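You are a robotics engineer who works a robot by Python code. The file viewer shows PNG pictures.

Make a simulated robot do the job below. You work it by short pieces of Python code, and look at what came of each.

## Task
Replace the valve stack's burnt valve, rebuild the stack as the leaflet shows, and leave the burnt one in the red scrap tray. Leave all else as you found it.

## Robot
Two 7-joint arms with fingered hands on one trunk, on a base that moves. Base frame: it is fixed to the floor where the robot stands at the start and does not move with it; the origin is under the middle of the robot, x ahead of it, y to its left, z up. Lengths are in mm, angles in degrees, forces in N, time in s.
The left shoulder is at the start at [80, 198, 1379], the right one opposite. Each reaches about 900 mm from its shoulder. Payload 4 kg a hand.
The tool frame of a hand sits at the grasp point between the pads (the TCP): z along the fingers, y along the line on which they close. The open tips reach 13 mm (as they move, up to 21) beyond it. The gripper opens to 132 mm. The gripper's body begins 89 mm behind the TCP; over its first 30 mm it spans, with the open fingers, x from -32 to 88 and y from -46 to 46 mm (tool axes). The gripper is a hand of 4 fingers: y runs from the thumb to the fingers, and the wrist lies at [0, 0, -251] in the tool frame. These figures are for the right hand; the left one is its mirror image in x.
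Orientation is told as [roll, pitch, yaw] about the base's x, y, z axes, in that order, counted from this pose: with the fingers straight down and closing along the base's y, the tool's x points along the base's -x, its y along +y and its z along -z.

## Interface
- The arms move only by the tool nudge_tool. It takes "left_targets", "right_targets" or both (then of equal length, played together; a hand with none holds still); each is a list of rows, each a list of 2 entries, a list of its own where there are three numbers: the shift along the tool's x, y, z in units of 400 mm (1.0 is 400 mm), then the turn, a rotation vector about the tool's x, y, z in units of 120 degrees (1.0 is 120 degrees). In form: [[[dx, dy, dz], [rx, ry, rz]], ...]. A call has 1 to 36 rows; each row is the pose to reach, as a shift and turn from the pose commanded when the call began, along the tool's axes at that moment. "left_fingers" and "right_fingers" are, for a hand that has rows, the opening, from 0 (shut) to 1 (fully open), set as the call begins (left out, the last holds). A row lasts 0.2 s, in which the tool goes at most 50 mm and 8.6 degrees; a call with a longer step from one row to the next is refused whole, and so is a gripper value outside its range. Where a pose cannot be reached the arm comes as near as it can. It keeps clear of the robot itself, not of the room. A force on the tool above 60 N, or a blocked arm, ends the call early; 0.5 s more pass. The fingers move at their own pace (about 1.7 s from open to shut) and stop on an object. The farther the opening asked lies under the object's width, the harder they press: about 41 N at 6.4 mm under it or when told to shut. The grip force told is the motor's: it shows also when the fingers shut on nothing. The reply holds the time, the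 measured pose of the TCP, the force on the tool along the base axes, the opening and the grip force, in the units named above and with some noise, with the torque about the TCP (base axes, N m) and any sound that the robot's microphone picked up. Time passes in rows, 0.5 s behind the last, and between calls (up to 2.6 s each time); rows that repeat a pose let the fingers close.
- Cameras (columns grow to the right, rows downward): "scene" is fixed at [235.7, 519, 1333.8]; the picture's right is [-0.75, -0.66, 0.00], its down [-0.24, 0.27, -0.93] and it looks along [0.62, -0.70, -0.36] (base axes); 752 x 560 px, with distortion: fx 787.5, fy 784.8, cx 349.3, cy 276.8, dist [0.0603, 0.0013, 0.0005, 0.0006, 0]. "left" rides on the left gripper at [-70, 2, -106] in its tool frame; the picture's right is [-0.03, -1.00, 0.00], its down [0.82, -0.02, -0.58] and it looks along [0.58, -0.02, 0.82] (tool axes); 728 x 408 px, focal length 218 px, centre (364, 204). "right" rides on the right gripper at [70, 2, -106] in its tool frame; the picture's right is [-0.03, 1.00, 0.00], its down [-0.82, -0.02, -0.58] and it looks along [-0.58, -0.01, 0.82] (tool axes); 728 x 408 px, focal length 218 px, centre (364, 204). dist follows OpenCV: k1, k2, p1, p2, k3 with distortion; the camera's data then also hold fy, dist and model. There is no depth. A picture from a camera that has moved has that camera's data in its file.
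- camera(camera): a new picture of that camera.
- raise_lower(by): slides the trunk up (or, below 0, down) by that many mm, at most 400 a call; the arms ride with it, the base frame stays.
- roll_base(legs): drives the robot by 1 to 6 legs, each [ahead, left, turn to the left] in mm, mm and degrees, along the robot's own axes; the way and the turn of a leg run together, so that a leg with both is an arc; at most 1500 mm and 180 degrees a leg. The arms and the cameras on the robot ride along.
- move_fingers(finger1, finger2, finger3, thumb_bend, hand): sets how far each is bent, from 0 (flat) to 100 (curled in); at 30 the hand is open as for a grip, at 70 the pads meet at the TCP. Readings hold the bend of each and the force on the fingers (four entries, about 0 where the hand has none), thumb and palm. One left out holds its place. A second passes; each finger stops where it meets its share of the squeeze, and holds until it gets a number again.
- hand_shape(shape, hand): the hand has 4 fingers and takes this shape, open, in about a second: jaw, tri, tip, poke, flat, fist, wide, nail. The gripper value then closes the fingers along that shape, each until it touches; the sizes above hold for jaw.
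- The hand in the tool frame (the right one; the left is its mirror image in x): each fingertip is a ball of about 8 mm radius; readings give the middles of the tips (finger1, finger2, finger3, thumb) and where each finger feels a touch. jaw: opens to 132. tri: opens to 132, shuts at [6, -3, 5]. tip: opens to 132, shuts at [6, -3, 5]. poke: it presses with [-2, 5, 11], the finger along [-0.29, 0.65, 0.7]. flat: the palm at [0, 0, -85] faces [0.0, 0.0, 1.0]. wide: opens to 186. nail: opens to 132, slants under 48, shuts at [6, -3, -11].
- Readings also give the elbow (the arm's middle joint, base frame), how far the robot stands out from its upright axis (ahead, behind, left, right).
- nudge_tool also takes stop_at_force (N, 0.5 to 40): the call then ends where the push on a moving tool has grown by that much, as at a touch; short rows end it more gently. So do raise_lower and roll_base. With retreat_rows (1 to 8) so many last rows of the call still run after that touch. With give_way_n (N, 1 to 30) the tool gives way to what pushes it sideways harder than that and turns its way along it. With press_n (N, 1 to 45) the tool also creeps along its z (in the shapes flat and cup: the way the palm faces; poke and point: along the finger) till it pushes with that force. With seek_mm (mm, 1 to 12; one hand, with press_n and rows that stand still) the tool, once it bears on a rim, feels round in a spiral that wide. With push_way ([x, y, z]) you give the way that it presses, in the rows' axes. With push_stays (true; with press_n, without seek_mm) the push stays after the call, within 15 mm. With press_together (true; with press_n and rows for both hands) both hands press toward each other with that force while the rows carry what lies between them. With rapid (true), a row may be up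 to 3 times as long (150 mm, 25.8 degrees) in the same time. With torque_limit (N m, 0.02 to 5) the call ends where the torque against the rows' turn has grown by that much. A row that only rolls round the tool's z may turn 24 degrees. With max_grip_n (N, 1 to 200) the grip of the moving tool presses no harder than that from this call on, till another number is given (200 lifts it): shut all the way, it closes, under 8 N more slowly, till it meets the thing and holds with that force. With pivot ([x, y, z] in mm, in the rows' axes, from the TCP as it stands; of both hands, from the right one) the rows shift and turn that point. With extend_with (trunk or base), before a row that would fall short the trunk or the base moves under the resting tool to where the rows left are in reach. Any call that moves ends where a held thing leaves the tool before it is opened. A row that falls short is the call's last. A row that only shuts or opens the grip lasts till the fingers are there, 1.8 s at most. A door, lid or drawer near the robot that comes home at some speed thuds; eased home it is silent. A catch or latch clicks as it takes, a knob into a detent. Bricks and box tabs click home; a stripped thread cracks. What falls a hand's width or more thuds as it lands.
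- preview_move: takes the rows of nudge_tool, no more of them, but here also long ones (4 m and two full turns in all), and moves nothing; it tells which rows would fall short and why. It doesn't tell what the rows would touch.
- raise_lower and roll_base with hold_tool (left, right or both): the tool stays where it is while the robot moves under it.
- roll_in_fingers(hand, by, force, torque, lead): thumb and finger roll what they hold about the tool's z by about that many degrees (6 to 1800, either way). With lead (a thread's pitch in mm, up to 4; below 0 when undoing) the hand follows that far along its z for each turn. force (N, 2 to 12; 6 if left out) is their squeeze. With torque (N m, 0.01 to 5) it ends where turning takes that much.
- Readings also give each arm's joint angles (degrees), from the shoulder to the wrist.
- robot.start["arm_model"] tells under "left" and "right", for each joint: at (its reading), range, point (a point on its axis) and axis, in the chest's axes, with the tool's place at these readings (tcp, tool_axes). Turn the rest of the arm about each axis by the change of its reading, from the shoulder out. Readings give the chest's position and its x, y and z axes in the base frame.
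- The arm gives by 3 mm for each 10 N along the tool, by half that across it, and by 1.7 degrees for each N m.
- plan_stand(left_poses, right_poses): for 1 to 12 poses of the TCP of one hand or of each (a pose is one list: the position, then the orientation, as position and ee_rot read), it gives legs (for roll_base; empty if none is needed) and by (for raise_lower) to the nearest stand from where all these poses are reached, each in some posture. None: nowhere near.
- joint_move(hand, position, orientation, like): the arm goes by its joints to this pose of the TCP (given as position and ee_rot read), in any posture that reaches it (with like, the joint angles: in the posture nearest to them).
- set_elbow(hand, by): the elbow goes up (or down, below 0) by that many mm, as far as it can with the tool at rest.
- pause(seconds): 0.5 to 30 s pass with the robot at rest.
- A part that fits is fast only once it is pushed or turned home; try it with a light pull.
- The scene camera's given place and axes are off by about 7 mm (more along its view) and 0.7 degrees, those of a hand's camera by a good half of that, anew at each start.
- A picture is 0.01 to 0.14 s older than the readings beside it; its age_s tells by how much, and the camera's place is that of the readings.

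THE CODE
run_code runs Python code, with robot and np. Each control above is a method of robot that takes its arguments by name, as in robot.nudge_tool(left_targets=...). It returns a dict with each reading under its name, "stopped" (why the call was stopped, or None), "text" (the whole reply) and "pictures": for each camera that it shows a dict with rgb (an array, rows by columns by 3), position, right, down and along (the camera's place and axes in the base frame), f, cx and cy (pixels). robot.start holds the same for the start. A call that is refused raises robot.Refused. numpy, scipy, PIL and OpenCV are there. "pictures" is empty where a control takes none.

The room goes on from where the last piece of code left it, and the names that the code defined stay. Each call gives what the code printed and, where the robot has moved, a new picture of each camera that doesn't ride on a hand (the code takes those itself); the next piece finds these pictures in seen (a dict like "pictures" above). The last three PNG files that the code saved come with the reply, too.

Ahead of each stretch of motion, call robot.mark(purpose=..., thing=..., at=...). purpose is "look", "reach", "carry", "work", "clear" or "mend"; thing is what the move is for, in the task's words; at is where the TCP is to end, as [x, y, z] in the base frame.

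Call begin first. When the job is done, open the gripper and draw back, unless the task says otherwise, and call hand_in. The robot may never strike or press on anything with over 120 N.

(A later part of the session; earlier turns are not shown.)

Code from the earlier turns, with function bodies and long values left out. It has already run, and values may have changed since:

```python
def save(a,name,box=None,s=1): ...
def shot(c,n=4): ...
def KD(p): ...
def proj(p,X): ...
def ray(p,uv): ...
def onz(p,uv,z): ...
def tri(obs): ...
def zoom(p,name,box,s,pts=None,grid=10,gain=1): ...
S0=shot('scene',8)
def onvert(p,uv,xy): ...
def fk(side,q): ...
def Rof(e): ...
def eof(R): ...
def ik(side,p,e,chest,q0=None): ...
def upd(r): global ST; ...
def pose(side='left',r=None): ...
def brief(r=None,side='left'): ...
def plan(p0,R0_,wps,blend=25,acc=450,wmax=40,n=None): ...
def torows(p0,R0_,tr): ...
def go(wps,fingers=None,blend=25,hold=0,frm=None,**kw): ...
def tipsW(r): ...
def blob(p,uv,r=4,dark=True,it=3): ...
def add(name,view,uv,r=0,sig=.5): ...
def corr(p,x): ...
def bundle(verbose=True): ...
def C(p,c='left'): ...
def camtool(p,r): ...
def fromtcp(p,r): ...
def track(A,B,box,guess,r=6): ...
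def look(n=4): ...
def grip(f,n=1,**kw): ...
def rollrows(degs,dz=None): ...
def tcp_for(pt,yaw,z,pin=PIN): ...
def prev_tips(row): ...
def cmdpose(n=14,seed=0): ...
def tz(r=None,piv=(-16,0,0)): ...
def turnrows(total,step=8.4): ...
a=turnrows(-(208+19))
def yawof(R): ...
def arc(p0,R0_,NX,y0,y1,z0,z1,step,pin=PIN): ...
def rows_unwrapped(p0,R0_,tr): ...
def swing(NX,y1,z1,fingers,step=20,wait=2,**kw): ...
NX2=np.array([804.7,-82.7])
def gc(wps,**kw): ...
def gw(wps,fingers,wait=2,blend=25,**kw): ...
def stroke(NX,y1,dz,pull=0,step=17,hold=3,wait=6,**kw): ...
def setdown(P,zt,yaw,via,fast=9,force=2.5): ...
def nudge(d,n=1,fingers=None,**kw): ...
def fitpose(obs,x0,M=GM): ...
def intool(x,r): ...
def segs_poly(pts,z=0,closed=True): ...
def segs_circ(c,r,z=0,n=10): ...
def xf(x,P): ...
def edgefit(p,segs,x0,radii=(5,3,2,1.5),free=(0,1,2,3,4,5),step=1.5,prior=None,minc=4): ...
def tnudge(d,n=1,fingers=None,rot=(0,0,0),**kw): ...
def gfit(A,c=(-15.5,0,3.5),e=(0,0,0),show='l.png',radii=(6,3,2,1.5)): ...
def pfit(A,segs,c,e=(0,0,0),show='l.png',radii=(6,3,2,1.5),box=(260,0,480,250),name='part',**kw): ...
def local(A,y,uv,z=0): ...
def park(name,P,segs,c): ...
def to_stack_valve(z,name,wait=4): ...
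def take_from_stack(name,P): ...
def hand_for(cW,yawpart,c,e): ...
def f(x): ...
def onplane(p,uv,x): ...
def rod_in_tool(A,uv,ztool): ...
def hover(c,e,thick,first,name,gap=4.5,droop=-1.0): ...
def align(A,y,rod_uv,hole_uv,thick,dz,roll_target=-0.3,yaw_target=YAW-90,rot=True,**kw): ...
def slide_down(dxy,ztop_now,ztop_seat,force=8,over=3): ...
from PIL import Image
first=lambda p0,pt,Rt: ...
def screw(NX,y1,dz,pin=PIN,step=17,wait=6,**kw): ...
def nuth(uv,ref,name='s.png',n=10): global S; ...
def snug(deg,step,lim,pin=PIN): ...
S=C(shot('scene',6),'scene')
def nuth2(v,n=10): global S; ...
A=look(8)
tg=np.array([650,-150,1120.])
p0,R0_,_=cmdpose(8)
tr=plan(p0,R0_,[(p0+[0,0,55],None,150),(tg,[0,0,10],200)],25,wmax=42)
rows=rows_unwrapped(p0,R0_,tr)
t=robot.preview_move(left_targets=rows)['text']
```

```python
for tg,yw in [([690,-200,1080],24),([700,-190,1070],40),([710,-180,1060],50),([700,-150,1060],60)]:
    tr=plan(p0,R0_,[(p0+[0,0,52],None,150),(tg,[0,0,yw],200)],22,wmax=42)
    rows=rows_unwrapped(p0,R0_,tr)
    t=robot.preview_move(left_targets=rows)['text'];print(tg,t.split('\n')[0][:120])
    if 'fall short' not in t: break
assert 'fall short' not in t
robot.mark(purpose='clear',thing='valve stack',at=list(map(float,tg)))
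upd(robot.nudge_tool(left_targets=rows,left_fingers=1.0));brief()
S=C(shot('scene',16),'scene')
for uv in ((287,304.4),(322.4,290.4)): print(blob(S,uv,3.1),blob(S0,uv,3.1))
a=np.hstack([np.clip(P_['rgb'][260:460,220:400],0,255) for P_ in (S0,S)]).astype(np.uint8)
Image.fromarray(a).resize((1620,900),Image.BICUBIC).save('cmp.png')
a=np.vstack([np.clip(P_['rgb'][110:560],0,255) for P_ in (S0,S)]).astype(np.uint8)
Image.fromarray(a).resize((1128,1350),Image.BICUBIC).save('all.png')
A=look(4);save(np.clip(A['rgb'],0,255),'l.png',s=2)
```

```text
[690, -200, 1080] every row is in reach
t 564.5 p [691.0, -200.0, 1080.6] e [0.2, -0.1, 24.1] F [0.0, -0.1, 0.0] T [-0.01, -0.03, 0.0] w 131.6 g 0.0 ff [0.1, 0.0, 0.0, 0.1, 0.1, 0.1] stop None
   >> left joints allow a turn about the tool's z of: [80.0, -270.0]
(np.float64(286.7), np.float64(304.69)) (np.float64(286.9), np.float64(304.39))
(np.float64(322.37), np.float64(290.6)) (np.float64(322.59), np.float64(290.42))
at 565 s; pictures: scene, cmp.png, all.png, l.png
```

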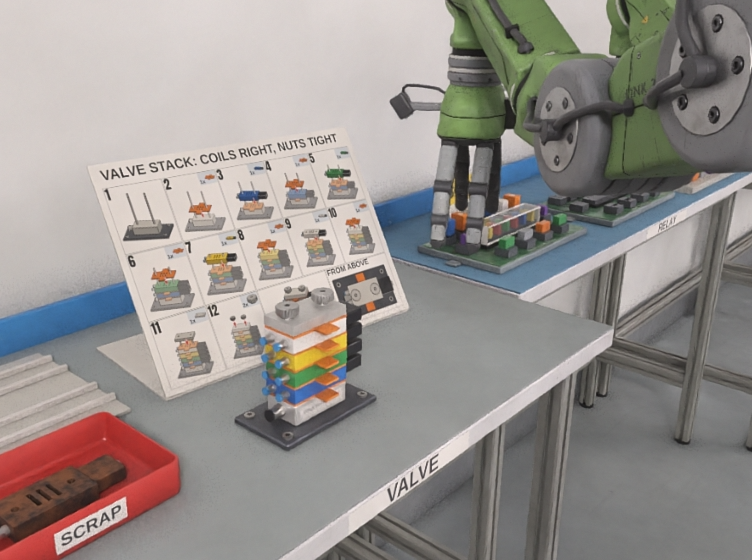

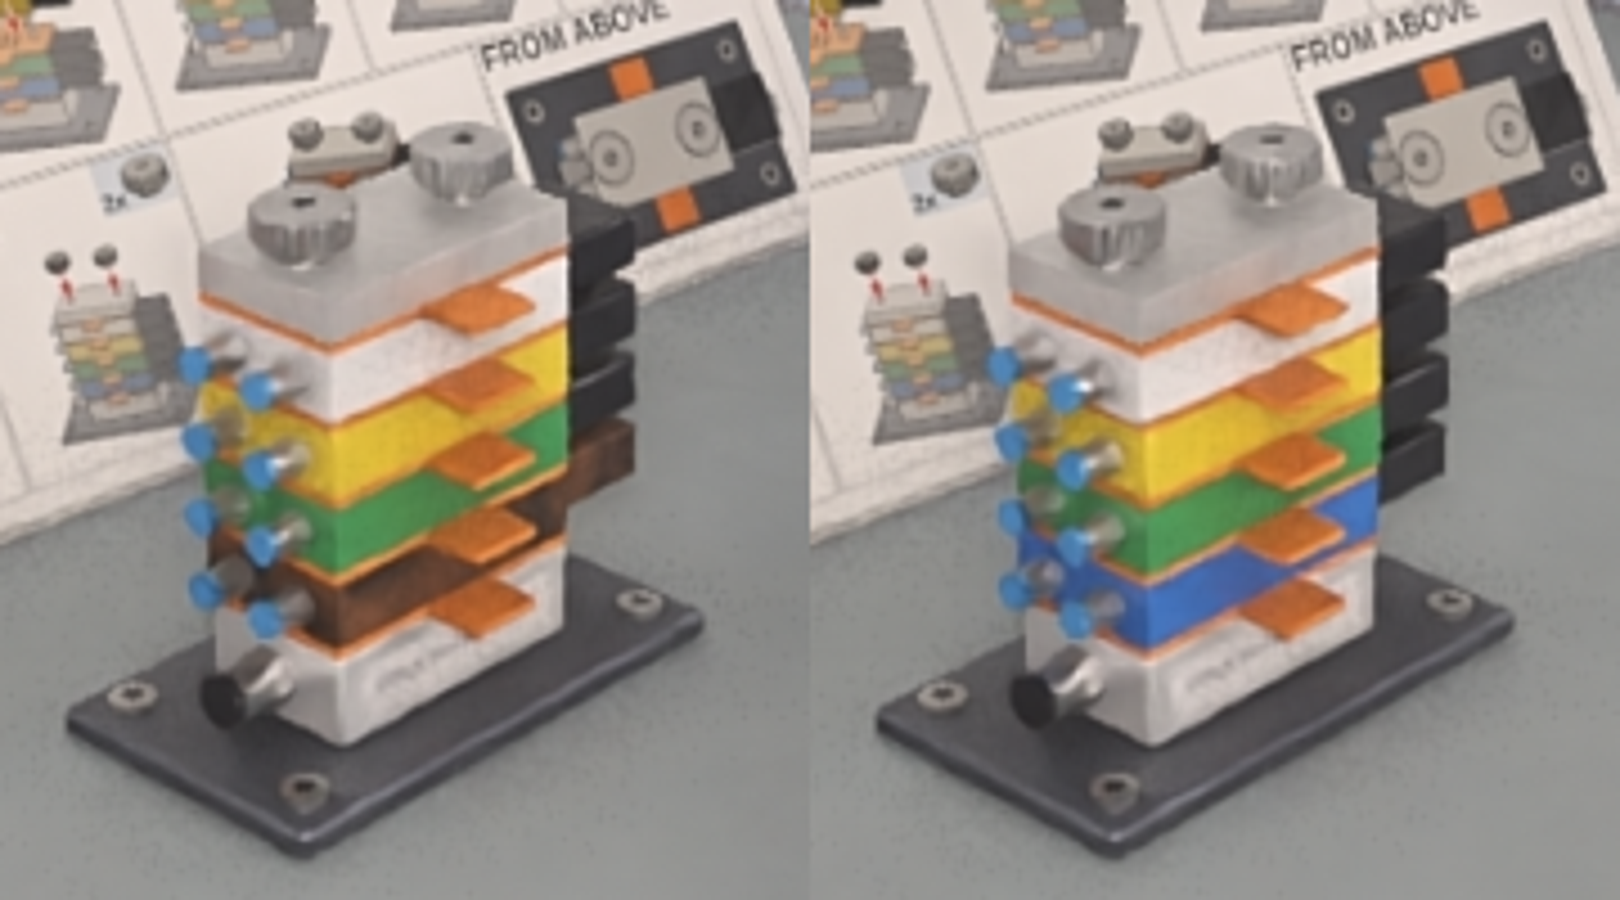

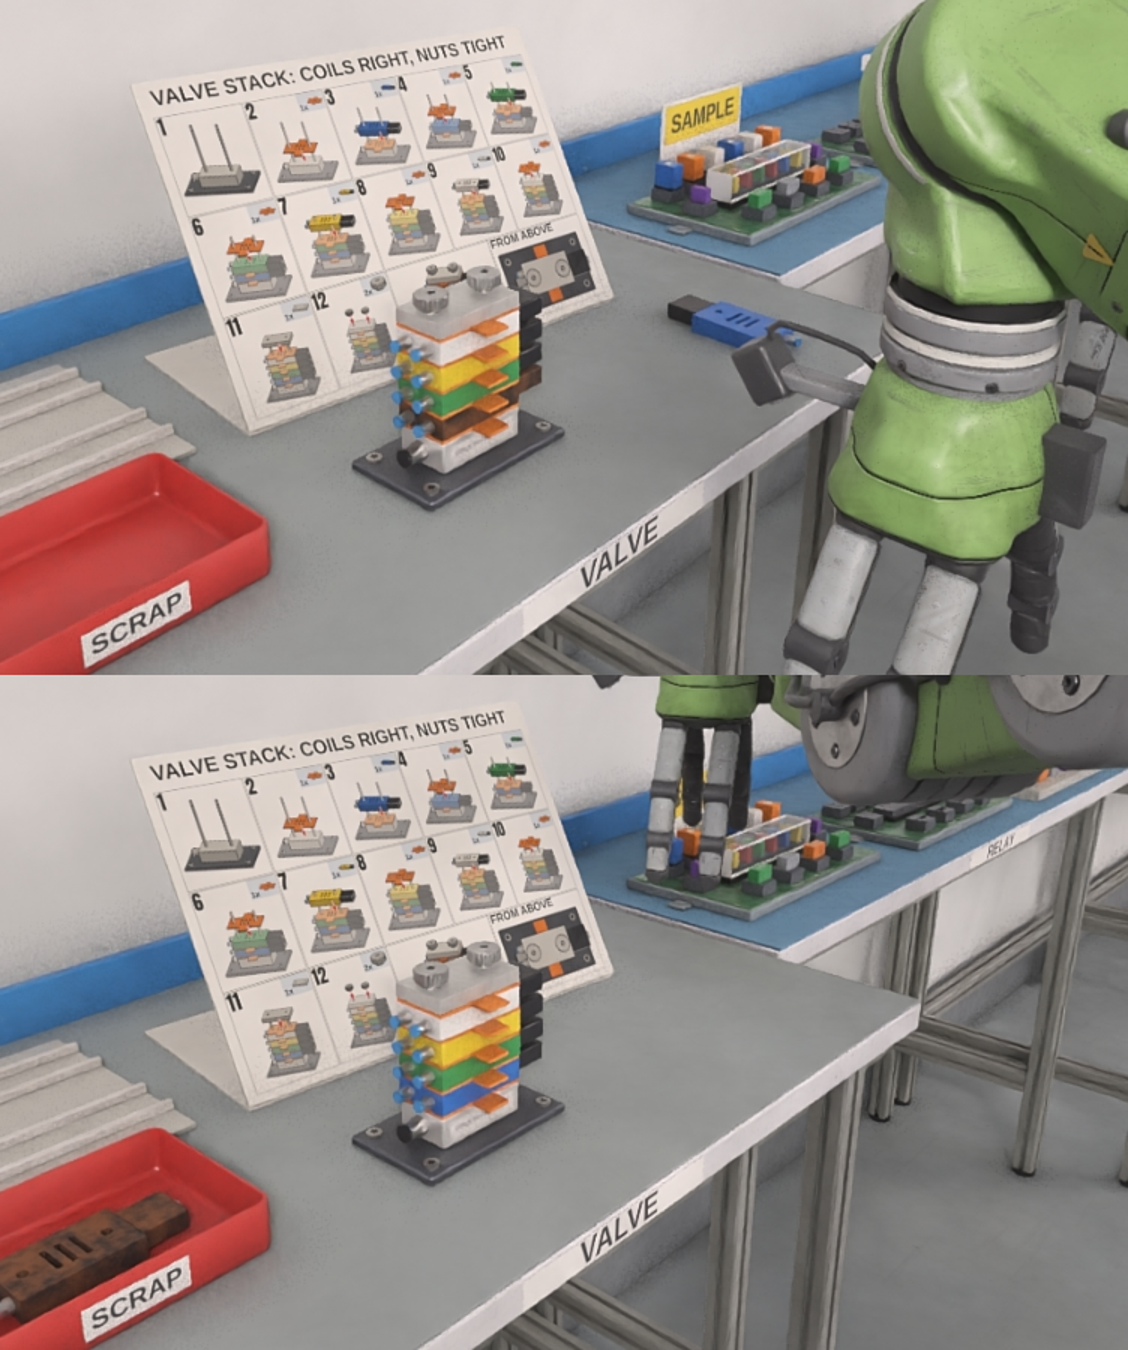

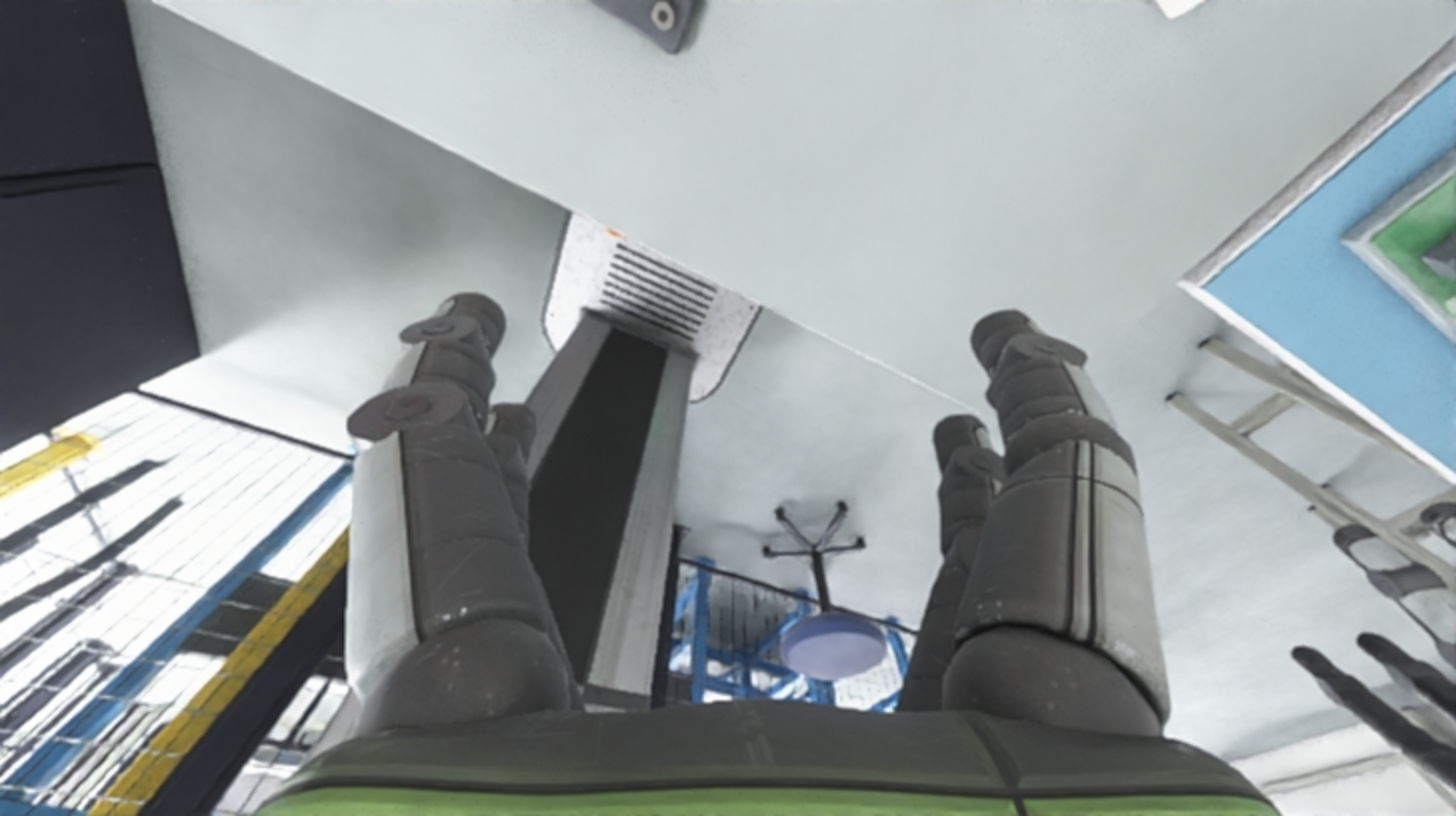

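Request:
hand_in()

```text
Handed in.
```

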